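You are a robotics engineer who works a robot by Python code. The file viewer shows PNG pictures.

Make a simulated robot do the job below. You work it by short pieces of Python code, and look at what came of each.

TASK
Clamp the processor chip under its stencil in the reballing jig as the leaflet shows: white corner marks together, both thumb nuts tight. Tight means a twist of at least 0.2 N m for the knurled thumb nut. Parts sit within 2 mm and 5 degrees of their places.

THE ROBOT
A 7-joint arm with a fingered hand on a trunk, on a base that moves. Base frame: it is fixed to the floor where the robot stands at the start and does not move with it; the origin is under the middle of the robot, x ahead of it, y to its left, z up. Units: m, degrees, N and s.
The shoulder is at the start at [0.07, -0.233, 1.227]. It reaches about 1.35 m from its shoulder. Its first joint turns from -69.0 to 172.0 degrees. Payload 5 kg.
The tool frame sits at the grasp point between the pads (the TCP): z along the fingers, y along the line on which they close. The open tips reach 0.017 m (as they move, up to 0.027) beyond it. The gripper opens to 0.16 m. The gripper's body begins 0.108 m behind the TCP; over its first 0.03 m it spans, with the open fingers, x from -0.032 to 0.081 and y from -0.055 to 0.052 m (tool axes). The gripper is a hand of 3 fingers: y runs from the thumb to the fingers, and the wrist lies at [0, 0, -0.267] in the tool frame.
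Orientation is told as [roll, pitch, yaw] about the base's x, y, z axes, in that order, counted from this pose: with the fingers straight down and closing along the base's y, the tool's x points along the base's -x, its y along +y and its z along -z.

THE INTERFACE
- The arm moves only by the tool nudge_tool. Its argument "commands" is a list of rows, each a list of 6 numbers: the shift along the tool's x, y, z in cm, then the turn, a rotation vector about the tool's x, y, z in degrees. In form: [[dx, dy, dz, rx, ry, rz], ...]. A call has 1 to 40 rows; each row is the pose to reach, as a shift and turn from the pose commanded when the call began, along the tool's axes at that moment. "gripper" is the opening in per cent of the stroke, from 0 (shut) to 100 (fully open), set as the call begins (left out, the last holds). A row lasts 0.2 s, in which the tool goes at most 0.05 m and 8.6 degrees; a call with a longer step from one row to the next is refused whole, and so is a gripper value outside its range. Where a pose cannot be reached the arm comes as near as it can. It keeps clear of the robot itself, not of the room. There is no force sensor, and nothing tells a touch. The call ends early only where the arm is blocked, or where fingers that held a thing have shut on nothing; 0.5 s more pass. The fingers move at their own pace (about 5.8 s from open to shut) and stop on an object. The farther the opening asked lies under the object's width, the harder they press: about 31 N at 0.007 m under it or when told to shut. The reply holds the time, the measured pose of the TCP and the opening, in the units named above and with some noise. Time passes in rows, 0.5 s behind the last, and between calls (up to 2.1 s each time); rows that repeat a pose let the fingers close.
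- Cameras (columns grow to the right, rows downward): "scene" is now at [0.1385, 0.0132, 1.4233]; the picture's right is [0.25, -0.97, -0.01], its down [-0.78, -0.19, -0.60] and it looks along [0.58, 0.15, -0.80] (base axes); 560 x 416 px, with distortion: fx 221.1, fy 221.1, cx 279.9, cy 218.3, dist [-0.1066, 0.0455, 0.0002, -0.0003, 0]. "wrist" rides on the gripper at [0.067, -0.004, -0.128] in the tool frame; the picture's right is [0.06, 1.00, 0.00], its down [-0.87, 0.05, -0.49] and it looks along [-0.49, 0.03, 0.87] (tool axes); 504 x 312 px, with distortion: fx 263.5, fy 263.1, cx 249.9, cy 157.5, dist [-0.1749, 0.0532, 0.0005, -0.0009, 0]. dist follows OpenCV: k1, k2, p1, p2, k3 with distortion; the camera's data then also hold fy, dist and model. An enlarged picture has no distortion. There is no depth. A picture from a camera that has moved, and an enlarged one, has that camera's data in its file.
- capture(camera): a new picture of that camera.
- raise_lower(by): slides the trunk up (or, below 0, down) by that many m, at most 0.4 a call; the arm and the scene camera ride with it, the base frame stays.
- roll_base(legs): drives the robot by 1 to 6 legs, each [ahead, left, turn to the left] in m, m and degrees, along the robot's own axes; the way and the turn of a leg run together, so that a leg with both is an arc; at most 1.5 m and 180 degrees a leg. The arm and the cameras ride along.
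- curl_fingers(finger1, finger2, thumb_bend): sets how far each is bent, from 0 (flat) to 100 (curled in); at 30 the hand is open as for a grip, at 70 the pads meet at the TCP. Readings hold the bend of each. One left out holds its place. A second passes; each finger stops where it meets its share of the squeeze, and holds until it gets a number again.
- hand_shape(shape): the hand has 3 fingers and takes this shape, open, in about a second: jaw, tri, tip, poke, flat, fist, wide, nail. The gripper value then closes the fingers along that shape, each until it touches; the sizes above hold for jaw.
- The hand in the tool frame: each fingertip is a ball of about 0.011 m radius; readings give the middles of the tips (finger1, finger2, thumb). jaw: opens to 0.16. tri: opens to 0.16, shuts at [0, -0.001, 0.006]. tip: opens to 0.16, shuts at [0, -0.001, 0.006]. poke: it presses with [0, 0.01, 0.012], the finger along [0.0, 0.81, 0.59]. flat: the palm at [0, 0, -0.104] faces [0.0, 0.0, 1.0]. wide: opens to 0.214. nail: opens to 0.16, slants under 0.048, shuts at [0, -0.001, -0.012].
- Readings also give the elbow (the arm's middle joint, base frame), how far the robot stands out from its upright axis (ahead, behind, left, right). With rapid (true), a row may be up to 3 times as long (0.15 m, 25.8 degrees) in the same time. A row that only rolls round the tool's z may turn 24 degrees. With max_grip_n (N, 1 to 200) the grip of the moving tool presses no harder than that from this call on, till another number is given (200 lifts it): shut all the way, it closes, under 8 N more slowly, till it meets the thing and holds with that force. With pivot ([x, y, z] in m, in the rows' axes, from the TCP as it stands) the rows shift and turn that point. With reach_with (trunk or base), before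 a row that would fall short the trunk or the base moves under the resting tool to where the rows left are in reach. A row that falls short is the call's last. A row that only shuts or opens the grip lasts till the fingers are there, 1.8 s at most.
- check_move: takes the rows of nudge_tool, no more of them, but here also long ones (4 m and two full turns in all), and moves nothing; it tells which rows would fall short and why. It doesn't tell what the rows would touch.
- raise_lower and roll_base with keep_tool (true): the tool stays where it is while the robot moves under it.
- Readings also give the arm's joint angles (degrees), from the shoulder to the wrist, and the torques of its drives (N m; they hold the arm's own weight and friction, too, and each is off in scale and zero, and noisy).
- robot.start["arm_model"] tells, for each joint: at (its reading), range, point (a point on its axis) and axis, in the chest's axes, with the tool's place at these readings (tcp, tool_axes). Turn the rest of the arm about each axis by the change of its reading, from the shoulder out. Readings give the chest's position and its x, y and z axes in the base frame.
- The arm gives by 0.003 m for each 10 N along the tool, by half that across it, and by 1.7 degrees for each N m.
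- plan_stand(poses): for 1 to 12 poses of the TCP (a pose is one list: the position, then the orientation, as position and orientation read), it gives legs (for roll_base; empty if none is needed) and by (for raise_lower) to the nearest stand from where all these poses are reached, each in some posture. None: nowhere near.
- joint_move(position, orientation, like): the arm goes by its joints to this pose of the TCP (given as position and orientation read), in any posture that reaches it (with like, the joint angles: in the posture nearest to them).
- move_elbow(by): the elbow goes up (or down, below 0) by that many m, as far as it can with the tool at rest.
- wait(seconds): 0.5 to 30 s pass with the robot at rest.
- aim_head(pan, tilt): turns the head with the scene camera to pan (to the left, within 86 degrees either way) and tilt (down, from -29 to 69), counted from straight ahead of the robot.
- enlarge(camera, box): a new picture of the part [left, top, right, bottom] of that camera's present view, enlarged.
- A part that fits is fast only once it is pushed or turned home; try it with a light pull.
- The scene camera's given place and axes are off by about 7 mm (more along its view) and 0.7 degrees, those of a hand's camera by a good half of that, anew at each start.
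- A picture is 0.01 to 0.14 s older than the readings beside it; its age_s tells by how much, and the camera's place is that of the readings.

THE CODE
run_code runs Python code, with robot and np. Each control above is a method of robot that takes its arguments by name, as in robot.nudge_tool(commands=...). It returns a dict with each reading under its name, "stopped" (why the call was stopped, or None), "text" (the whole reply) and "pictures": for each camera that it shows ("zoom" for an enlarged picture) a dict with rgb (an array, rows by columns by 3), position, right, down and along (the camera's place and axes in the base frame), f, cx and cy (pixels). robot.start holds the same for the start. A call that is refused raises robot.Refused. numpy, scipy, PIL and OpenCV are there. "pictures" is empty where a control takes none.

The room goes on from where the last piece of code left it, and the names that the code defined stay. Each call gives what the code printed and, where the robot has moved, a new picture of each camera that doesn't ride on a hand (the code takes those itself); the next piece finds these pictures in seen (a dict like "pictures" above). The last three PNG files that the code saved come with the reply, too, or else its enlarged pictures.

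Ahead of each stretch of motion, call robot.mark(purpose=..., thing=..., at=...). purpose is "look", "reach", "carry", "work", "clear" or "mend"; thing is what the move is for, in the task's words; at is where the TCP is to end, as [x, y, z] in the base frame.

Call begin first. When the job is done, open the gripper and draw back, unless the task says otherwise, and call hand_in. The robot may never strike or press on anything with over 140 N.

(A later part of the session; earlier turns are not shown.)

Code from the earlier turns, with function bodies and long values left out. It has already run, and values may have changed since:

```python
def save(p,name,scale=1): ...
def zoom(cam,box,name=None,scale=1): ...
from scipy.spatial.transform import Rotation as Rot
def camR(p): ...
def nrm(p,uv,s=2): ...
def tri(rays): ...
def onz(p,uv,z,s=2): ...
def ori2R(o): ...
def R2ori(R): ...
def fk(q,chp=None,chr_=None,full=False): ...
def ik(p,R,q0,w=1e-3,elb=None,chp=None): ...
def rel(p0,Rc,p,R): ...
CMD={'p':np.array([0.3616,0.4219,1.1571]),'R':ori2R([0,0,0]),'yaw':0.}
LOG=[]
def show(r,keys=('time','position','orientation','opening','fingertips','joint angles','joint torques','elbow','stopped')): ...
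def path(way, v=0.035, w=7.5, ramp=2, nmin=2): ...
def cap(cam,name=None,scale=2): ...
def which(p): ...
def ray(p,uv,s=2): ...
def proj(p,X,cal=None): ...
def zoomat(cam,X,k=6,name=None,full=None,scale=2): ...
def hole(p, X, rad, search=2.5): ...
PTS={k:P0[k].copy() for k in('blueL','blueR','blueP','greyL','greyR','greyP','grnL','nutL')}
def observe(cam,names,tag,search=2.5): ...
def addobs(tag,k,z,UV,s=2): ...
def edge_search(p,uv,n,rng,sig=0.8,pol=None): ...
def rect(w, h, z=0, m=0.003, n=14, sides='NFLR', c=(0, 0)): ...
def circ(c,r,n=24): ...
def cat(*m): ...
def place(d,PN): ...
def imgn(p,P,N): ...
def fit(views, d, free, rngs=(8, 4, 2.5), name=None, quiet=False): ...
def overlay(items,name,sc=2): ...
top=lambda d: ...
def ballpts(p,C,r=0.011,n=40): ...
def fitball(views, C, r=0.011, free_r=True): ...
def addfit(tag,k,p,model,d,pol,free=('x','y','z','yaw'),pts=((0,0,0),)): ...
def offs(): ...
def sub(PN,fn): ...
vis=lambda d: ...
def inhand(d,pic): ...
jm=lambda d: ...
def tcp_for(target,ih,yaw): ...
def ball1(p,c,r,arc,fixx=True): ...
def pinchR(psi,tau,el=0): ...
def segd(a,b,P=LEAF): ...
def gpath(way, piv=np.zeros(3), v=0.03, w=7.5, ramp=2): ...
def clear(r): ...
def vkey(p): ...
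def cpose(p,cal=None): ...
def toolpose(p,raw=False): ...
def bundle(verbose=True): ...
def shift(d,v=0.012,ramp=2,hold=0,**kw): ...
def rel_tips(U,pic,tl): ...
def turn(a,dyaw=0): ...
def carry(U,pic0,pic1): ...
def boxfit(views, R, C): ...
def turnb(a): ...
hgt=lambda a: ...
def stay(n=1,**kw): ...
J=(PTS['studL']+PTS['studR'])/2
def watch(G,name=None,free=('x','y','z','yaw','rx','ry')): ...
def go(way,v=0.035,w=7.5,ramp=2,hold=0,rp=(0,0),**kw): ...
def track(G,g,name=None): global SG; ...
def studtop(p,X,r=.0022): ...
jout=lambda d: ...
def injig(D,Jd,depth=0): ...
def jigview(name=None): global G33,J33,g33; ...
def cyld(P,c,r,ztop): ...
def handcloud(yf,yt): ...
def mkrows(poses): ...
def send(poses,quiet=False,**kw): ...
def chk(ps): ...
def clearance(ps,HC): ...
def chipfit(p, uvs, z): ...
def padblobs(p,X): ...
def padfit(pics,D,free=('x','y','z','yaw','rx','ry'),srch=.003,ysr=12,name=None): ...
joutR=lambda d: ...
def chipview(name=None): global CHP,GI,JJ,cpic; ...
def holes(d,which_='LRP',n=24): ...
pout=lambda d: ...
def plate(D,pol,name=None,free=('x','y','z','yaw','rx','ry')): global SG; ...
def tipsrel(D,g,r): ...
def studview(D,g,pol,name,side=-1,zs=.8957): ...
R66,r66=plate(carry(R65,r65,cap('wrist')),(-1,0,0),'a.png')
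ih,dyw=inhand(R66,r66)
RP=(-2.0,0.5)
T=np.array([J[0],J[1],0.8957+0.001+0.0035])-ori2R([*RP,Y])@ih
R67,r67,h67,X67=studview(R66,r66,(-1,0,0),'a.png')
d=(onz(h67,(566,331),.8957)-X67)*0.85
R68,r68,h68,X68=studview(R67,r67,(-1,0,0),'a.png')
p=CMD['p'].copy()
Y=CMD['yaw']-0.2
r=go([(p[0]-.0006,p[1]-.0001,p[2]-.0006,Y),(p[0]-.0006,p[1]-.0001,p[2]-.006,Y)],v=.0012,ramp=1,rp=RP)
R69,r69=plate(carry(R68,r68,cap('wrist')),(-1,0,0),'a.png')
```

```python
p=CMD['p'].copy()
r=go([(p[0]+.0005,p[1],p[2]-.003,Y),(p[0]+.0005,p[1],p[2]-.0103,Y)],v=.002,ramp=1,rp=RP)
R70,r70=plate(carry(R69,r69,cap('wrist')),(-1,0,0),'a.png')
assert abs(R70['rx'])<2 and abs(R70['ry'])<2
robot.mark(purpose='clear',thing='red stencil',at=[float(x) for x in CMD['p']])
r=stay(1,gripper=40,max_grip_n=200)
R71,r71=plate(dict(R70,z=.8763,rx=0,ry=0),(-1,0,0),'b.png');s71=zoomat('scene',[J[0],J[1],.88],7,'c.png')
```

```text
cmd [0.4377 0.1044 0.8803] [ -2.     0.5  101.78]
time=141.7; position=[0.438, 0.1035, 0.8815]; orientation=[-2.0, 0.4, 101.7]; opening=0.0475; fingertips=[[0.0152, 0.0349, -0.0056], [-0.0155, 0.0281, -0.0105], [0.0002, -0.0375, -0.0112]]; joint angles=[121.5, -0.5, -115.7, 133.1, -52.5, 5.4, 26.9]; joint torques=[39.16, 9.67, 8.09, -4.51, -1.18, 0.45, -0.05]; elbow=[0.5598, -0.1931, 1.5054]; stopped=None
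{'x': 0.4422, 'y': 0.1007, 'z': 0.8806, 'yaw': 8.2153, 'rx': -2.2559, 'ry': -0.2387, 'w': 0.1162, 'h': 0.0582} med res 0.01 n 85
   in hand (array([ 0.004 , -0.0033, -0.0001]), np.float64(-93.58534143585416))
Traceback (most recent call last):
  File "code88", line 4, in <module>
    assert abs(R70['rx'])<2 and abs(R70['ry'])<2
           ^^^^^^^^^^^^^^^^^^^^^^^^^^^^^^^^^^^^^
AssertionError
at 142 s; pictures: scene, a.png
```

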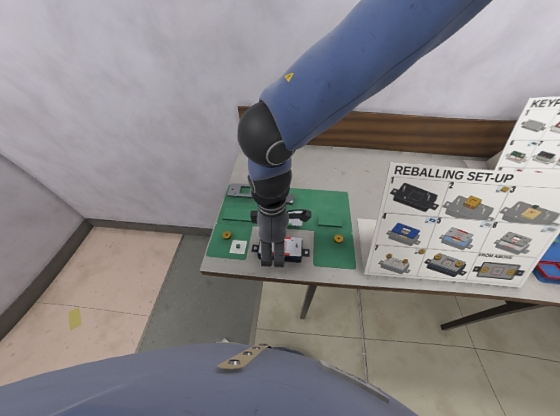

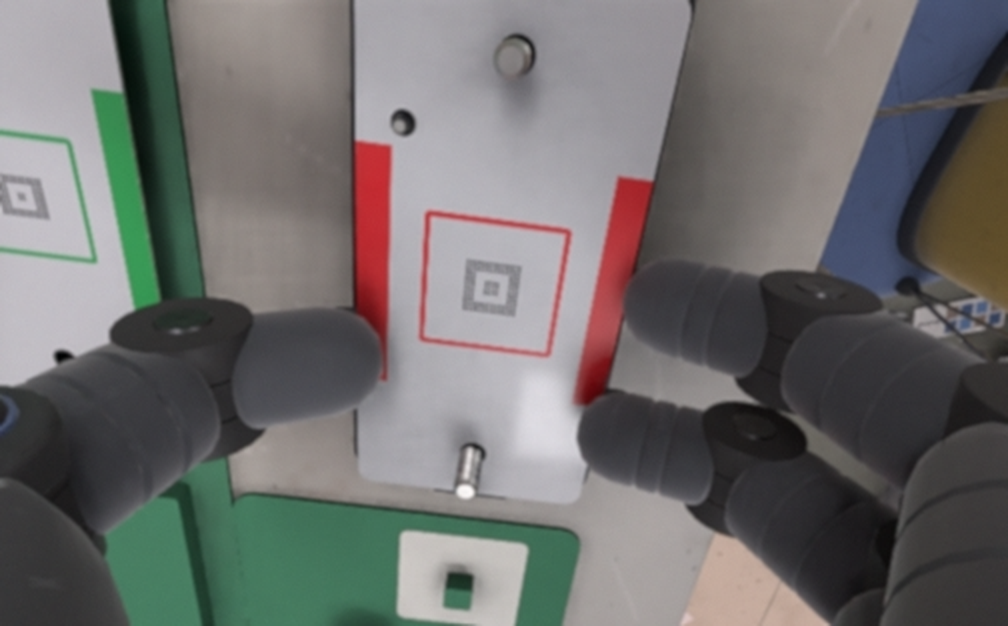

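```python
robot.mark(purpose='clear',thing='red stencil',at=[float(x) for x in CMD['p']])
r=shift([0.0012,0,0.0],gripper=40,hold=3)
r71=zoom('wrist',[90,0,400,245],'b.png',2);s71=zoomat('scene',[J[0],J[1],.88],7,'c.png')
```

```text
cmd [0.4389 0.1044 0.8803] [ -2.     0.5  101.78]
time=143.0; position=[0.4399, 0.104, 0.8817]; orientation=[-2.0, 0.4, 101.7]; opening=0.0636; fingertips=[[0.015, 0.0437, 0.0007], [-0.015, 0.0426, 0.0], [-0.0001, -0.0442, -0.0011]]; joint angles=[121.4, -0.4, -115.8, 132.9, -52.5, 5.5, 26.7]; joint torques=[39.76, 9.99, 9.34, -5.02, -0.45, -0.02, -0.17]; elbow=[0.5597, -0.1947, 1.503]; stopped=None
at 143 s; pictures: scene, b.png, c.png
```

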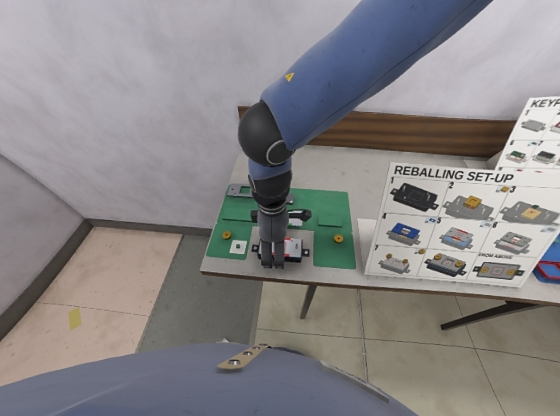

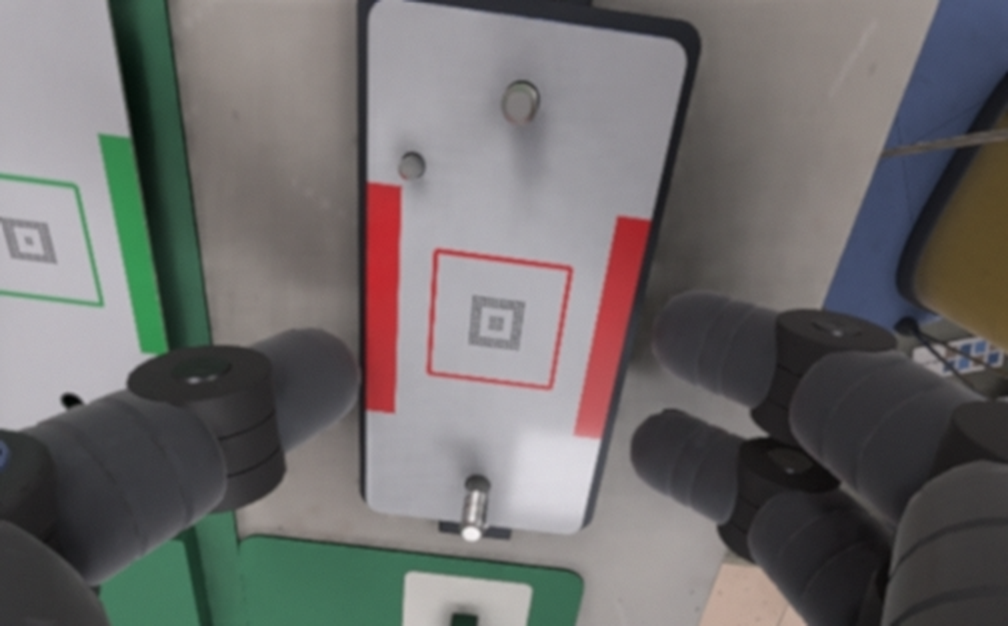

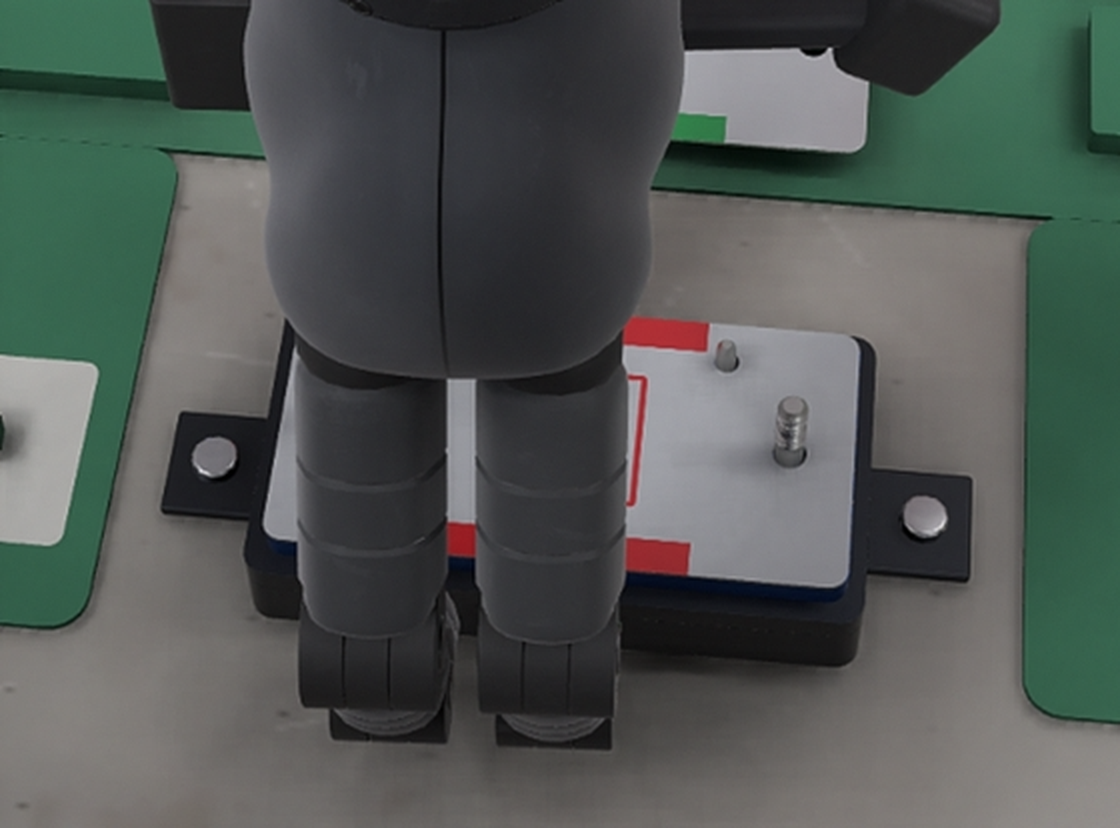

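```python
GC=(PTS['greyL']+PTS['greyR'])/2;GYW=np.degrees(np.arctan2(*(PTS['greyL']-PTS['greyR'])[[1,0]]))-90;print(GC,GYW)
robot.mark(purpose='reach',thing='grey top frame',at=[float(GC[0]),float(GC[1]),0.858])
p=CMD['p'].copy()
r=go([(p[0]+.0005,p[1],0.897,CMD['yaw'])],v=.01,ramp=1,rp=(-1.5,.3),quiet=True)
T=np.array([GC[0]+.0012,GC[1],0.884])
r=go([(p[0]+.012,p[1]+.004,0.918,101),(T[0]-.02,T[1]-.015,0.912,GYW+90),(*T,GYW+90)],v=.032,rp=(1.0,0),gripper=37,hold=1);offs()
GRY=dict(x=GC[0],y=GC[1],z=GC[2],yaw=GYW+180,rx=0,ry=0,w=.116,h=.058)
Y72,y72=plate(GRY,(-1,1,-.5),'a.png',free=('x','y','z','yaw'))
def gapoff(D,g):
    k3=zoom('wrist',[60,90,450,240]);ft=np.array(LOG[-1][2]['fingertips'])
    bb=[ball1(k3,[.015,*ft[0,1:]],.0103,(110,250)),ball1(k3,[-.015,*ft[1,1:]],.0103,(110,230)),ball1(k3,[0,*ft[2,1:]],.0116,(-50,70))];print(bb)
    p_,R_=toolpose(g);RU=Rot.from_euler('z',(D['yaw']+90)%180-90,degrees=True).as_matrix();rl=[(p_+R_@b-[D['x'],D['y'],D['z']])@RU for b in bb];print((np.array(rl)*1e3).round(1))
    return RU@[((rl[0][0]+rl[1][0])/2+.0103+rl[2][0]-.0116)/2,rl[2][1],0]
off=gapoff(Y72,y72);print(off)
s72=zoomat('scene',[J[0],J[1],.88],7,'b.png')
```

```text
[0.6351 0.2659 0.8675] 8.431019939021184
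cmd [0.6363 0.2659 0.884 ] [ 1.    0.   98.43]
time=146.6; position=[0.6374, 0.2631, 0.8852]; orientation=[1.0, 0.0, 98.6]; opening=0.0596; fingertips=[[0.0147, 0.0405, -0.0029], [-0.014, 0.0398, -0.003], [0.0004, -0.0416, -0.0035]]; joint angles=[117.6, -10.1, -119.6, 96.4, -53.0, 23.9, 8.3]; joint torques=[47.79, 15.18, 11.23, -9.61, -0.37, 0.05, -0.11]; elbow=[0.5661, -0.1019, 1.4642]; stopped=None
actual [0.6366 0.2657 0.8841] [ 0.98 -0.09 98.64] cmd-actual mm [-0.2  0.2 -0.1] -0.21
{'x': 0.6345, 'y': 0.2673, 'z': 0.8679, 'yaw': 188.4336, 'rx': 0.0, 'ry': 0.0, 'w': 0.116, 'h': 0.058} med res 0.01 n 103
   in hand (array([-0.0018,  0.0015,  0.0163]), np.float64(89.79271018159615))
[array([ 0.015 ,  0.0404, -0.003 ]), array([-0.015 ,  0.0382,  0.0056]), array([ 0.    , -0.0405, -0.0027])]
[[-38.5 -17.   19.9]
 [-36.6  13.   11.3]
 [ 42.3  -1.7  18.3]]
[ 0.002  -0.0014  0.    ]
at 147 s; pictures: scene, a.png, b.png
```

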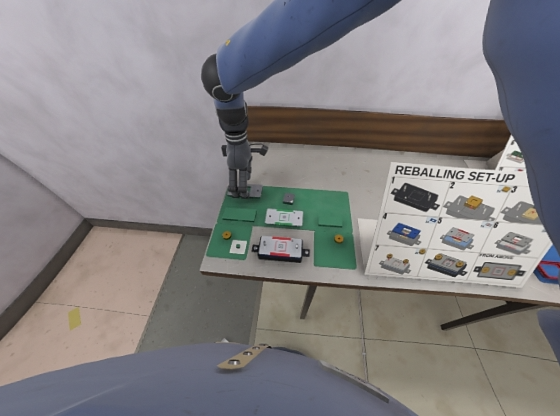

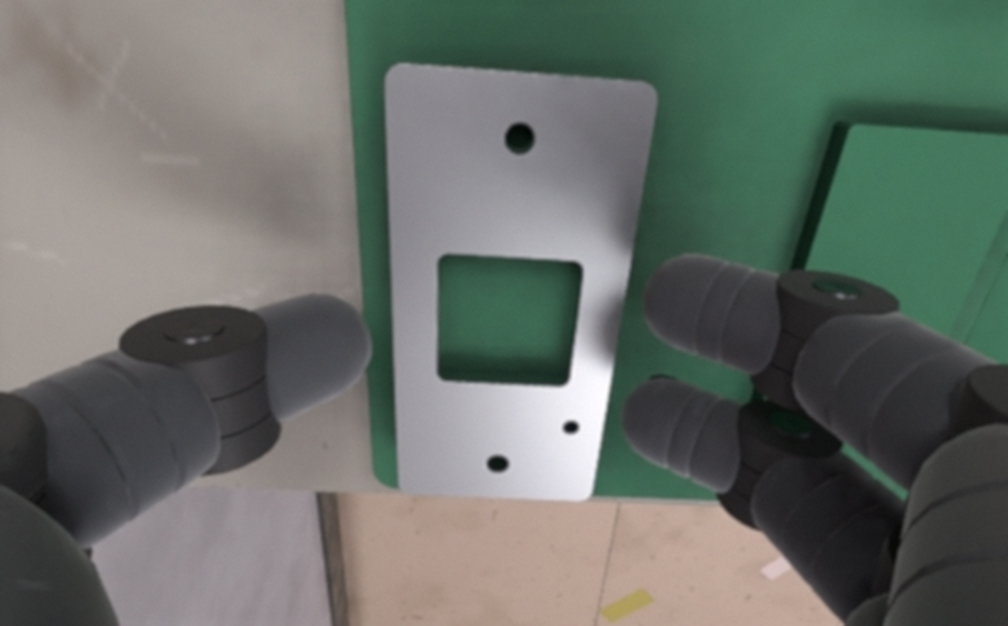

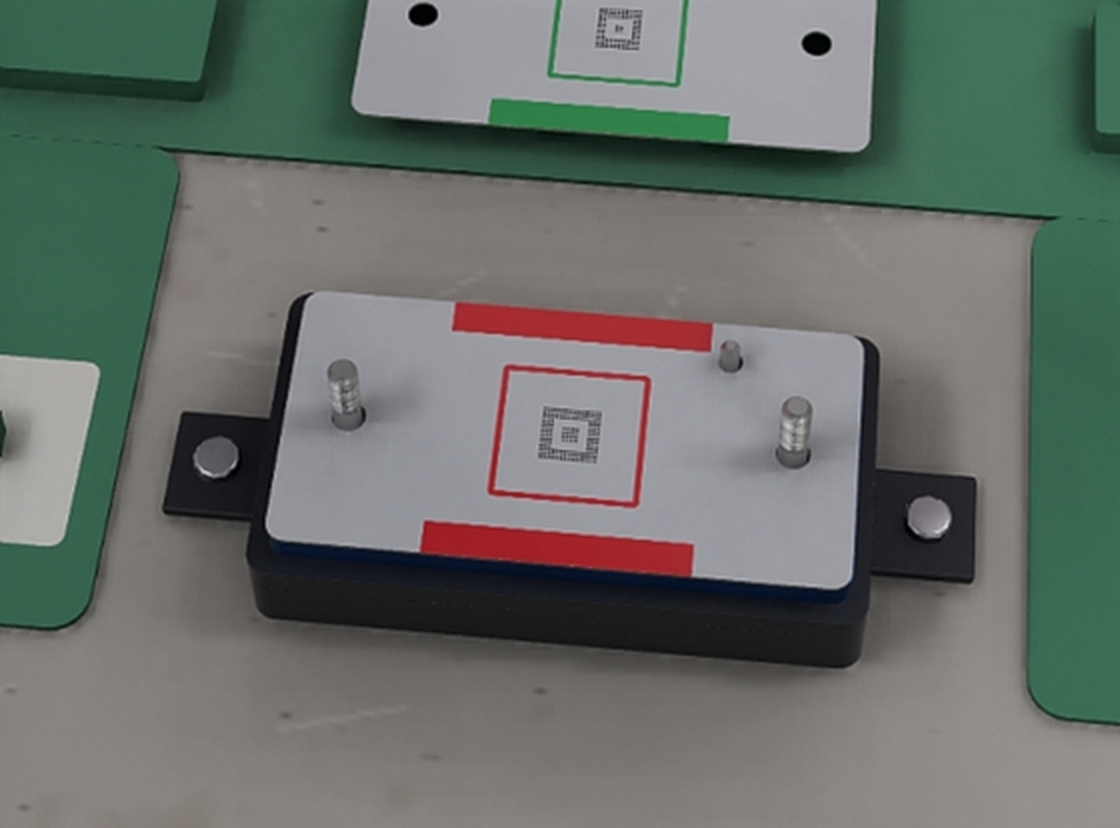

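```python
T=CMD['p']+[-.0018,.0014,0];T[2]=0.8574;Y=CMD['yaw']-0.2
r=go([(T[0],T[1],0.874,Y),(*T,Y)],v=.008,ramp=2,rp=(1.0,0))
r=stay(5,gripper=0,max_grip_n=10);offs()
Y73,y73=plate(Y72,(-1,1,-.5));tipsrel(Y73,y73,r)
robot.mark(purpose='carry',thing='grey top frame',at=[float(J[0]),float(J[1]),0.876])
r=shift([0,0,0.008],v=.004,ramp=1)
Y74,y74=plate(carry(Y73,y73,cap('wrist')),(-1,1,-.5),'a.png');tipsrel(Y74,y74,r)
```

```text
cmd [0.6345 0.2673 0.8574] [ 1.    0.   98.23]
time=148.0; position=[0.6353, 0.2664, 0.8598]; orientation=[0.8, -0.1, 98.0]; opening=0.059; fingertips=[[0.0147, 0.0405, -0.0029], [-0.014, 0.0398, -0.003], [0.0004, -0.0416, -0.0035]]; joint angles=[116.0, -10.9, -120.8, 96.1, -52.0, 22.1, 9.3]; joint torques=[45.15, 11.67, 10.68, -8.99, 0.3, 0.12, -0.17]; elbow=[0.5645, -0.0932, 1.4476]; stopped=None
cmd [0.6345 0.2673 0.8574] [ 1.    0.   98.23]
time=149.5; position=[0.6372, 0.2668, 0.8592]; orientation=[0.6, -0.2, 98.1]; opening=0.0538; fingertips=[[0.0149, 0.0352, -0.0083], [-0.0148, 0.0347, -0.0075], [-0.0004, -0.0427, -0.006]]; joint angles=[115.9, -11.0, -120.9, 96.1, -51.9, 21.9, 9.3]; joint torques=[45.85, 12.22, 12.86, -6.46, 0.09, 1.77, -0.16]; elbow=[0.5645, -0.0932, 1.4476]; stopped=None
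actual [0.6367 0.2684 0.8575] [ 0.72 -0.22 98.1 ] cmd-actual mm [-2.2 -1.1 -0.1] 0.13
{'x': 0.6392, 'y': 0.2676, 'z': 0.8677, 'yaw': 188.1317, 'rx': -0.0327, 'ry': 0.4229, 'w': 0.116, 'h': 0.058} med res 0.01 n 89
   in hand (array([ 0.0011, -0.0022, -0.0102]), np.float64(90.03356309934965))
tips rel. top [array([37.4, 13.8, -1.2]), array([ 36.9, -16. ,  -1.9]), array([-40.5,  -1.5,  -5. ])]
cmd [0.6345 0.2673 0.8654] [ 1.    0.   98.23]
time=150.7; position=[0.6354, 0.2673, 0.8662]; orientation=[0.9, -0.3, 98.1]; opening=0.054; fingertips=[[0.0151, 0.037, -0.0078], [-0.0151, 0.0374, -0.0083], [-0.0002, -0.0396, -0.0067]]; joint angles=[116.4, -10.8, -120.5, 96.1, -52.2, 22.6, 9.2]; joint torques=[48.53, 14.69, 11.66, -10.28, -0.51, 0.1, -0.23]; elbow=[0.5666, -0.0935, 1.4517]; stopped=None
{'x': 0.6364, 'y': 0.2666, 'z': 0.8764, 'yaw': -171.9517, 'rx': -1.1564, 'ry': 1.7117, 'w': 0.116, 'h': 0.058} med res 0.01 n 99
   in hand (array([ 0.0012,  0.0001, -0.0111]), np.float64(-270.0572478643624))
tips rel. top [array([37. , 14. , -1.5]), array([ 37.4, -16.2,  -1.5]), array([-39.5,  -1.3,  -6.2])]
at 151 s; pictures: scene, a.png
```

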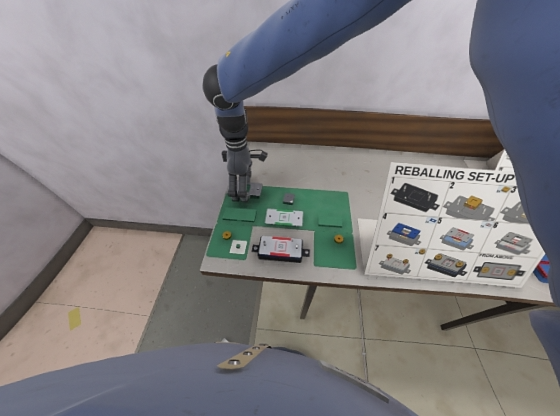

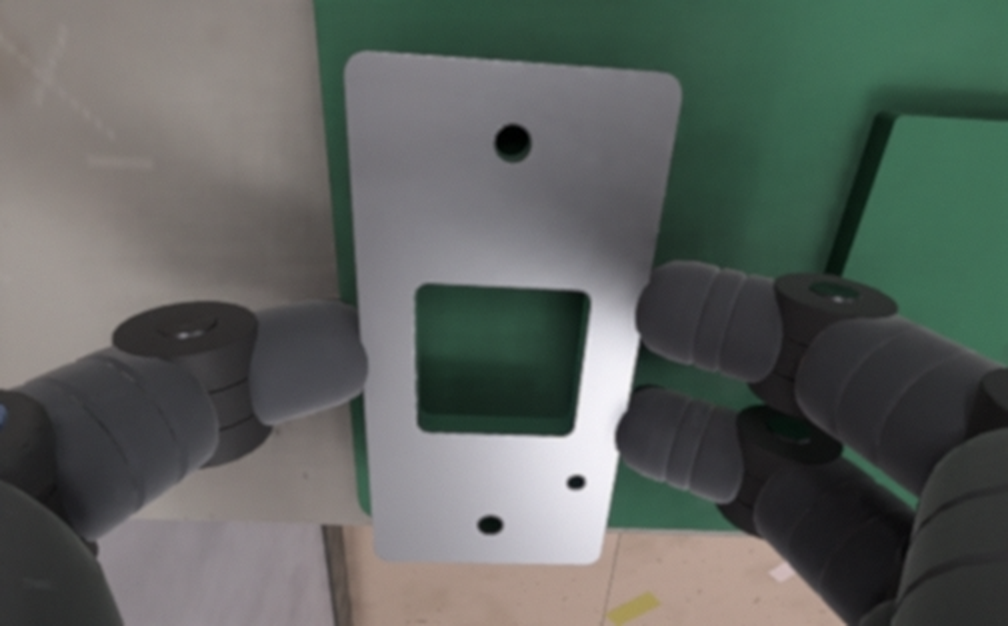

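```python
def hand_for(D,g,yaw):
    RU=Rot.from_euler('xyz',[D['rx'],D['ry'],D['yaw']],degrees=True).as_matrix();return R2ori(Rot.from_euler('z',yaw,degrees=True).as_matrix()@RU.T@CMD['R'])
o=hand_for(Y74,y74,8.43);print(o);RP=tuple(o[:2])
r=go([(0.615,0.25,0.880,128)],v=.012,w=7,rp=RP)
GP=(-1,1,-.5)
Y75,y75=plate(carry(Y74,y74,cap('wrist')),GP,'a.png');tipsrel(Y75,y75,r)
ih,dyw=inhand(Y75,y75)
assert abs(ih[2]+.0111)<.0007 and abs(Y75['rx'])<1 and abs(Y75['ry'])<1
o=hand_for(Y75,y75,8.43);print(o);RP=tuple(o[:2]);Y=o[2]%360
T=np.array([J[0],J[1],0.8957+0.008+0.0035])-ori2R(o)@ih
way=[(0.575,0.22,0.903,175),(T[0]+.02,T[1]+.02,0.905,Y-15),(T[0]+.002,T[1]+.002,0.903,Y),(*T,Y)]
if chk(path(way,v=.02,w=8)):
    r=go(way,v=.02,w=8,ramp=3,rp=RP,hold=1);offs()
    y76=zoom('wrist',[90,15,400,260],'b.png',2);Y76=carry(Y75,y75,y76);print(Y76)
    h76=zoomat('wrist',PTS['studL'],6,'c.png');s76=zoomat('scene',[J[0],J[1],.89],7,'a.png')
```

```text
[  2.7153   1.151  -81.3874]
cmd [0.615 0.25  0.88 ] [  2.72   1.15 128.  ]
time=152.6; position=[0.6159, 0.2487, 0.8818]; orientation=[2.5, 1.0, 127.9]; opening=0.0534; fingertips=[[0.0151, 0.037, -0.0078], [-0.0156, 0.0371, -0.0089], [-0.0002, -0.0396, -0.0067]]; joint angles=[119.6, -11.1, -121.2, 99.2, -51.5, 25.0, -18.3]; joint torques=[47.54, 14.47, 11.42, -10.03, -0.52, 0.17, -0.08]; elbow=[0.5535, -0.0937, 1.4786]; stopped=None
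{'x': 0.6169, 'y': 0.2482, 'z': 0.892, 'yaw': -142.0397, 'rx': 0.1373, 'ry': -0.6382, 'w': 0.116, 'h': 0.058} med res 0.01 n 124
   in hand (array([ 0.0011, -0.0001, -0.0115]), np.float64(-269.97634544550766))
tips rel. top [array([37.2, 14. , -2.2]), array([ 37.3, -16.7,  -1.6]), array([-39.3,  -1.2,  -6.2])]
[  2.077    1.0141 -81.5431]
every row is in reach
fingertips at the last pose, as now bent (base frame): [[0.48, 0.11, 0.905], [0.484, 0.08, 0.906], [0.407, 0.084, 0.903]]
cmd [0.4449 0.0903 0.8957] [  2.08   1.01 278.46]
time=157.8; position=[0.4455, 0.0917, 0.8964]; orientation=[2.2, 1.2, -81.7]; opening=0.0526; fingertips=[[0.0145, 0.0359, -0.0093], [-0.0143, 0.0362, -0.008], [-0.0005, -0.0399, -0.0076]]; joint angles=[135.4, -5.0, -127.4, 134.7, -32.6, 7.1, -149.5]; joint torques=[35.16, 14.11, 5.8, -6.83, -0.53, -0.08, -0.14]; elbow=[0.4762, -0.1548, 1.6073]; stopped=None
actual [0.4461 0.0906 0.8949] [  2.25   1.11 -81.78] cmd-actual mm [-1.2 -0.3  0.8] 0.24
{'x': np.float64(0.4454759311776059), 'y': np.float64(0.09145529891177039), 'z': np.float64(0.9063904390277564), 'yaw': np.float64(8.248992877572524), 'rx': np.float64(0.3187118943131991), 'ry': np.float64(-0.2803804026376602), 'w': 0.116, 'h': 0.058}
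at 158 s; pictures: scene, b.png, c.png, a.png
```

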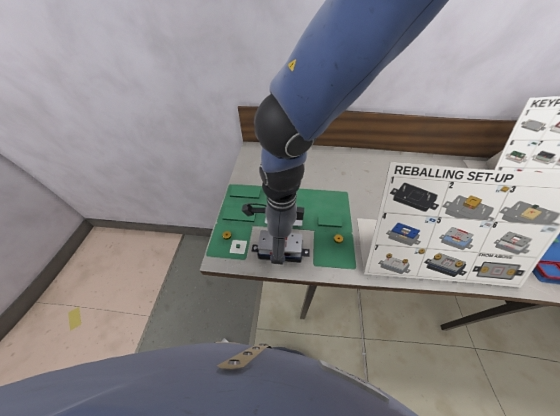

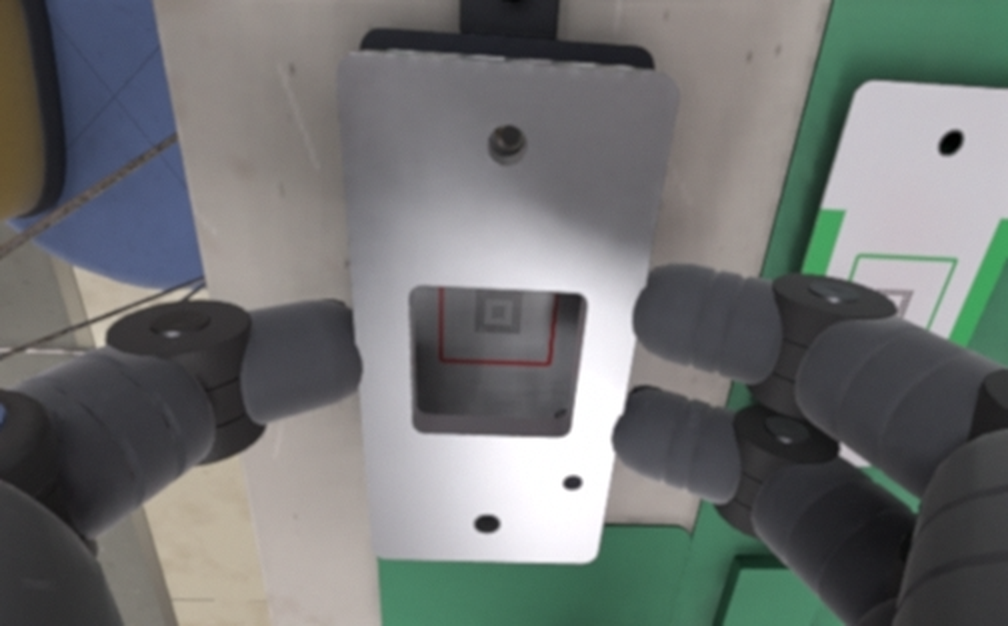

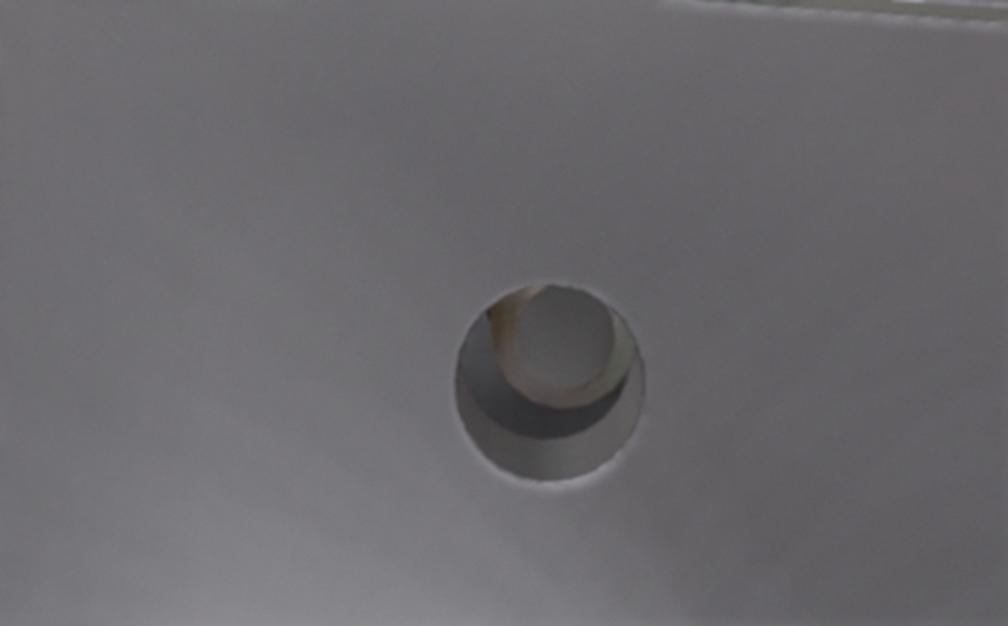

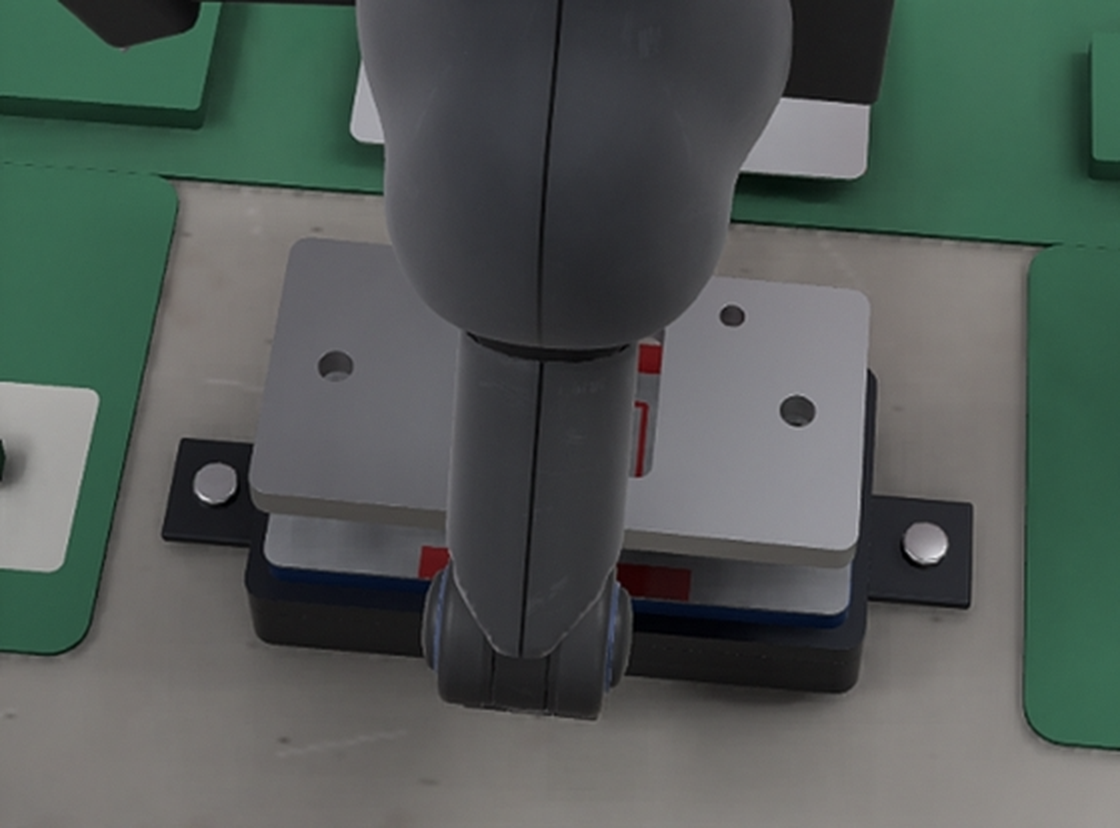

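```python
print(CMD)
print(onz(h76,(566,335),.8957)-onz(h76,(551,383),.9064))
```

```text
{'p': array([0.4449, 0.0903, 0.8957]), 'R': array([[-0.147 ,  0.9886,  0.0332],
       [ 0.989 ,  0.1463,  0.0228],
       [ 0.0177,  0.0362, -0.9992]]), 'yaw': np.float64(278.456862003361), 'rp': [np.float64(2.0769810169070912), np.float64(1.0140524642980773)]}
[ 0.0009  0.0005 -0.0107]
at 158 s; pictures: none, as the robot has not moved
```

```python
w=cap('wrist','a.png',2)
h=zoomat('wrist',[.4375,.1356,.9],8,'b.png')
s=zoomat('scene',[.444,.0912,.9],6,'c.png')
print(PTS)
```

```text
{'blueL': array([0.5297, 0.2957, 0.8654]), 'blueR': array([0.5429, 0.2068, 0.8655]), 'blueP': array([0.5606, 0.2236, 0.8655]), 'greyL': array([0.6285, 0.3104, 0.8674]), 'greyR': array([0.6417, 0.2214, 0.8676]), 'greyP': array([0.6109, 0.2936, 0.8674]), 'grnL': array([0.551 , 0.1525, 0.8606]), 'nutL': array([0.4498, 0.2589, 0.8644]), 'grnR': array([0.5642, 0.0635, 0.8605]), 'grnP': array([0.5819, 0.0803, 0.8606]), 'redL': array([0.5676, 0.0093, 0.8606]), 'redR': array([ 0.5857, -0.0788,  0.8606]), 'redP': array([ 0.6024, -0.0611,  0.8606]), 'nutR': array([ 0.5168, -0.0672,  0.8644]), 'studL': array([0.4375, 0.1356, 0.8954]), 'tri_c': array([0.4142, 0.1162, 0.8692]), 'tri_r': array([0.4155, 0.1079, 0.8697]), 'tri_t': array([0.4228, 0.1173, 0.8696]), 'post': array([0.426 , 0.2144, 0.8589]), 'spot': array([0.3756, 0.2361, 0.8495]), 'spot2': array([0.3755, 0.1893, 0.8495]), 'spot3': array([0.4008, 0.0864, 0.8495]), 'studR': array([0.4506, 0.0467, 0.8956]), 'pin': array([0.4686, 0.0634, 0.8834]), 'gt_c': array([ 0.6567, -0.0269,  0.8624]), 'gt_r': array([ 0.6555, -0.035 ,  0.8628]), 'gt_t': array([ 0.6647, -0.0277,  0.8633]), 'ball0': array([0.4936, 0.1391, 1.0525]), 'ball1': array([0.5117, 0.1628, 1.053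 ]), 'ball2': array([0.5564, 0.1089, 1.0525]), 'gold0': array([ 0.6689, -0.0465,  0.8635]), 'redR2': array([ 0.5859, -0.079 ,  0.8605]), 'redL2': array([0.5678, 0.0092, 0.8605]), 'up': array([ 0.5963, -0.0399,  0.8725]), 'up1': array([ 0.6223, -0.0422,  0.8725]), 'up2': array([ 0.5702, -0.0377,  0.8725])}
at 158 s; pictures: a.png, b.png, c.png
```

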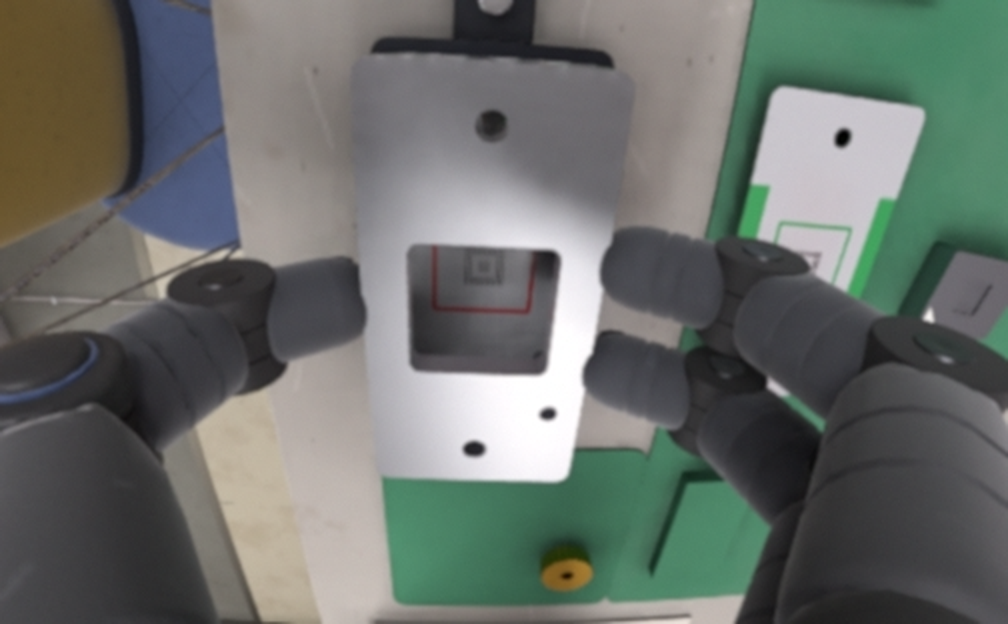

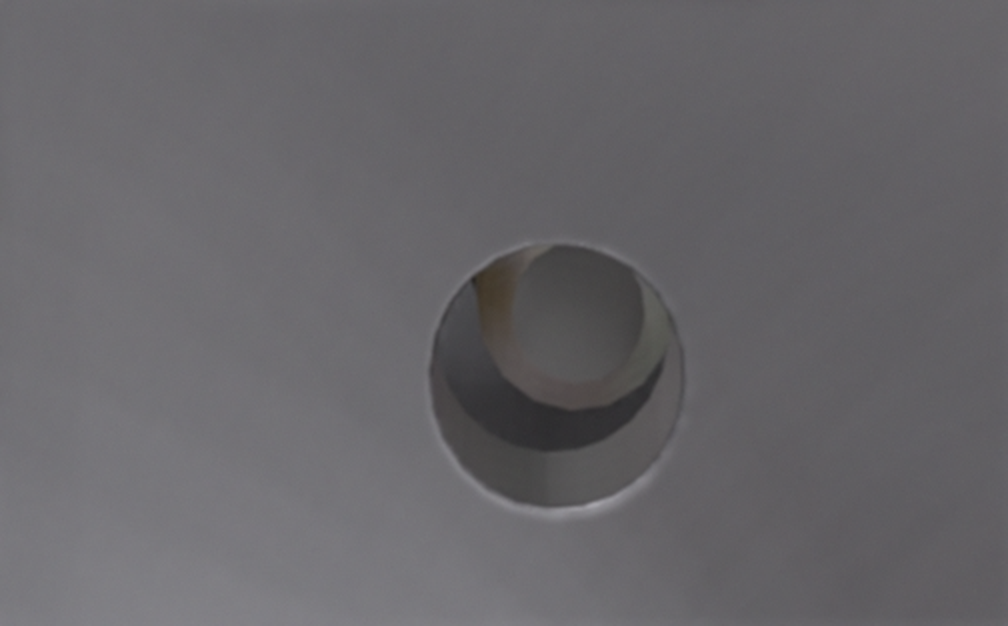

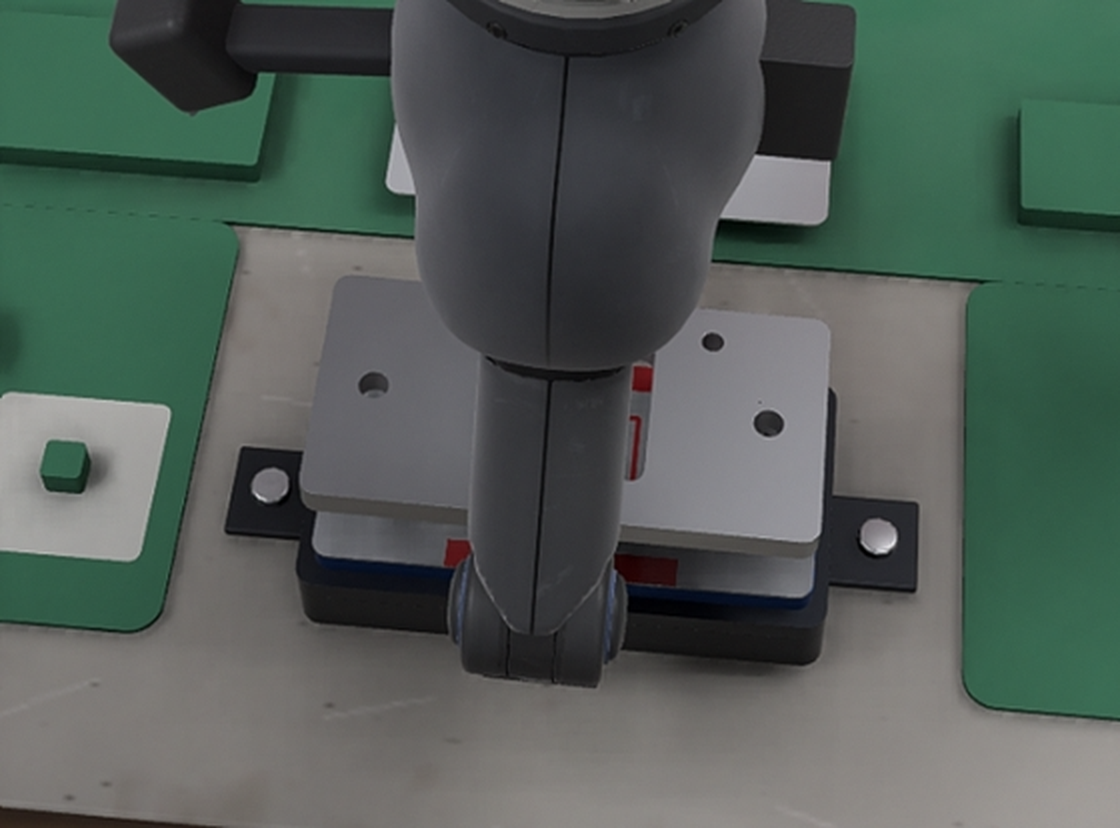

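```python
robot.mark(purpose='carry',thing='top frame',at=[0.4458,0.0905,0.876])
p=CMD['p']+[.0009,.0002,0];y=CMD['yaw']+.15
r=go([(p[0],p[1],p[2]-.0015,y),(p[0],p[1],p[2]-.008,y)],v=.002,ramp=1,rp=RP)
w=cap('wrist','a.png',2)
h=zoomat('wrist',[.4375,.1356,.8956],8,'b.png')
s=zoomat('scene',[.444,.0912,.9],6,'c.png')
```

```text
cmd [0.4458 0.0905 0.8877] [  2.08   1.01 278.61]
time=159.5; position=[0.4452, 0.0891, 0.8889]; orientation=[2.2, 1.2, -81.7]; opening=0.0528; fingertips=[[0.0145, 0.0359, -0.0093], [-0.0143, 0.0362, -0.008], [-0.0005, -0.0399, -0.0076]]; joint angles=[134.5, -5.3, -127.9, 134.6, -32.6, 6.2, -149.6]; joint torques=[35.36, 14.41, 5.56, -5.4, -0.3, 0.21, -0.06]; elbow=[0.484, -0.1534, 1.6002]; stopped=None
at 159 s; pictures: scene, a.png, b.png, c.png
```

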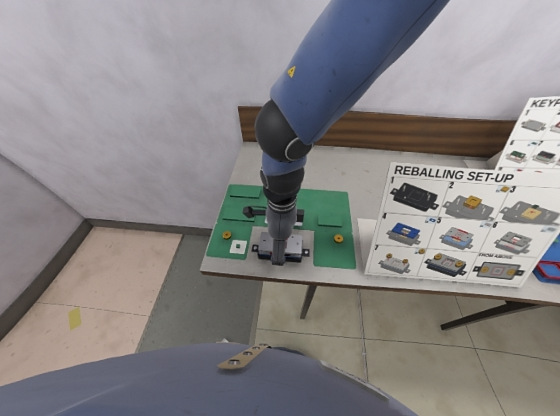

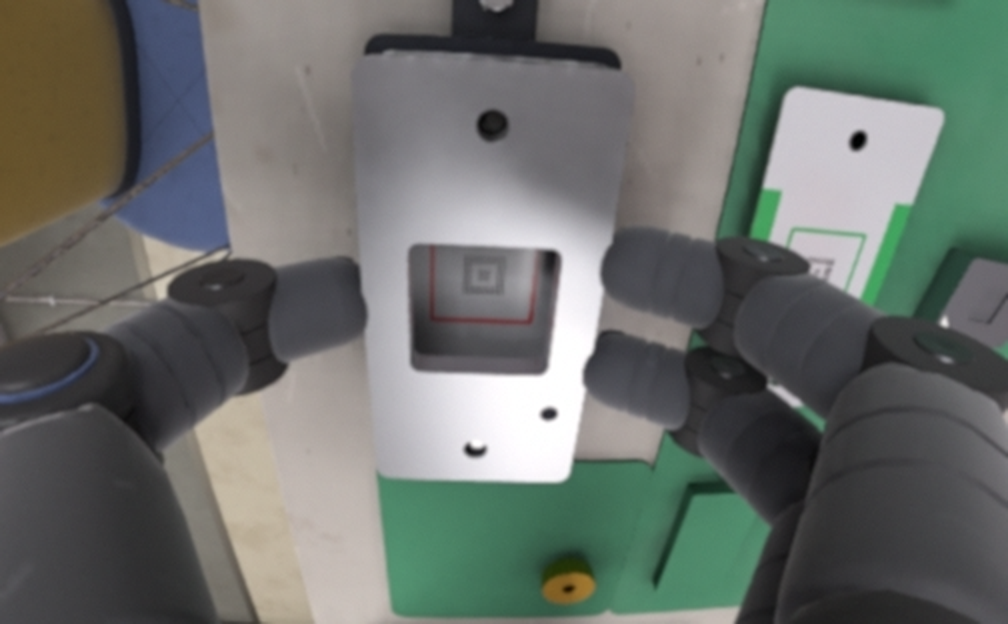

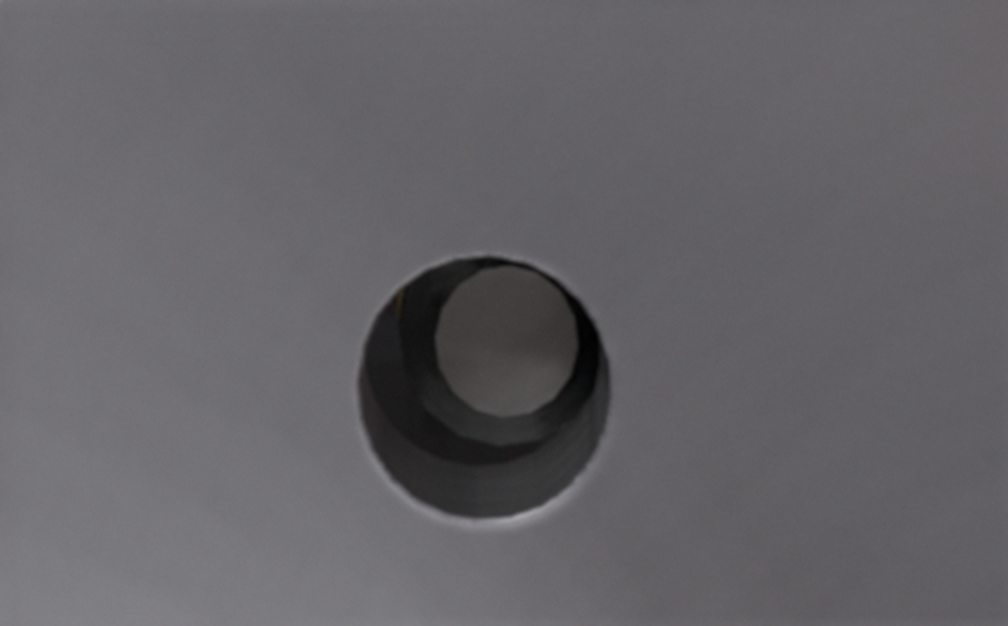

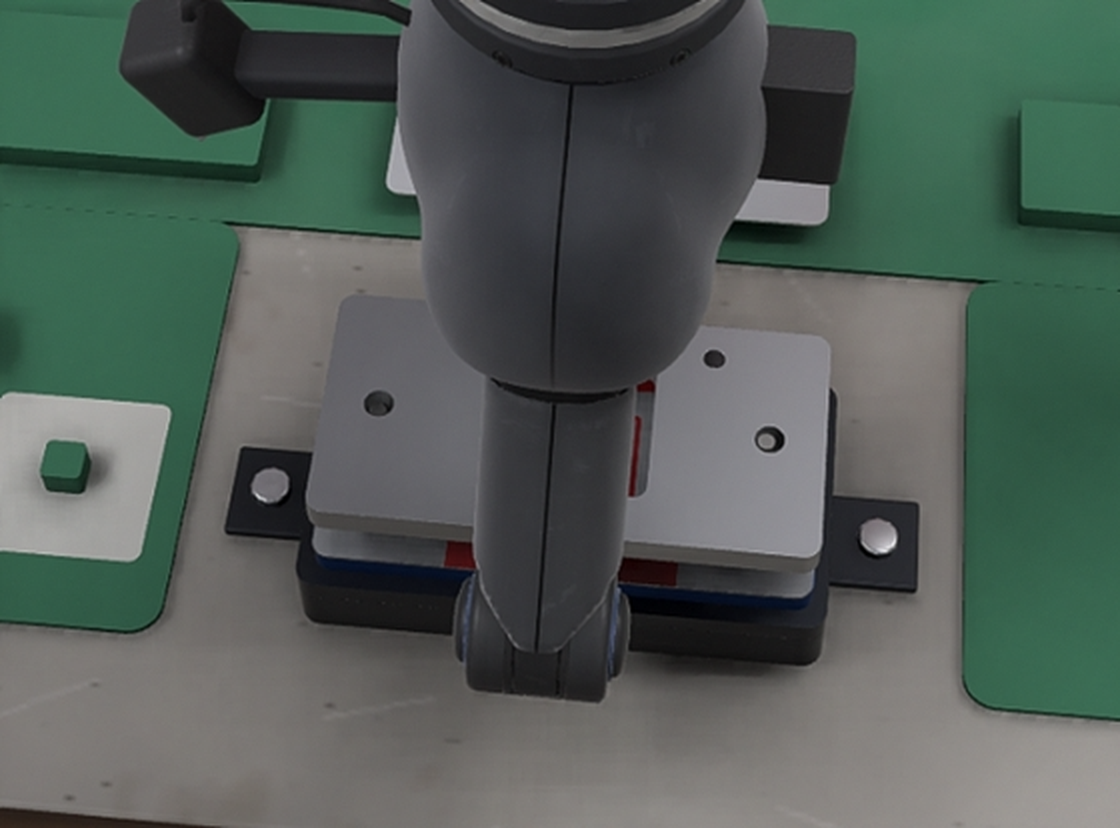

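```python
p=CMD['p']+[.0005,.0006,0];y=CMD['yaw']
r=go([(p[0],p[1],p[2]-.003,y),(p[0],p[1],p[2]-.0125,y)],v=.0025,ramp=1,rp=RP)
w=cap('wrist','a.png',2)
h=zoomat('wrist',[.46,.056,.885],5,'b.png')
s=zoomat('scene',[.444,.0912,.9],6,'c.png')
```

```text
cmd [0.4463 0.0911 0.8752] [  2.08   1.01 278.61]
time=161.0; position=[0.448, 0.0907, 0.8767]; orientation=[2.2, 1.2, -81.7]; opening=0.0528; fingertips=[[0.0145, 0.0359, -0.0093], [-0.0143, 0.0362, -0.008], [-0.0005, -0.0399, -0.0076]]; joint angles=[133.6, -6.2, -128.9, 134.2, -32.1, 5.1, -149.8]; joint torques=[37.21, 15.2, 5.37, -6.14, -0.52, -0.39, -0.1]; elbow=[0.4887, -0.1416, 1.5952]; stopped=None
at 161 s; pictures: scene, a.png, b.png, c.png
```

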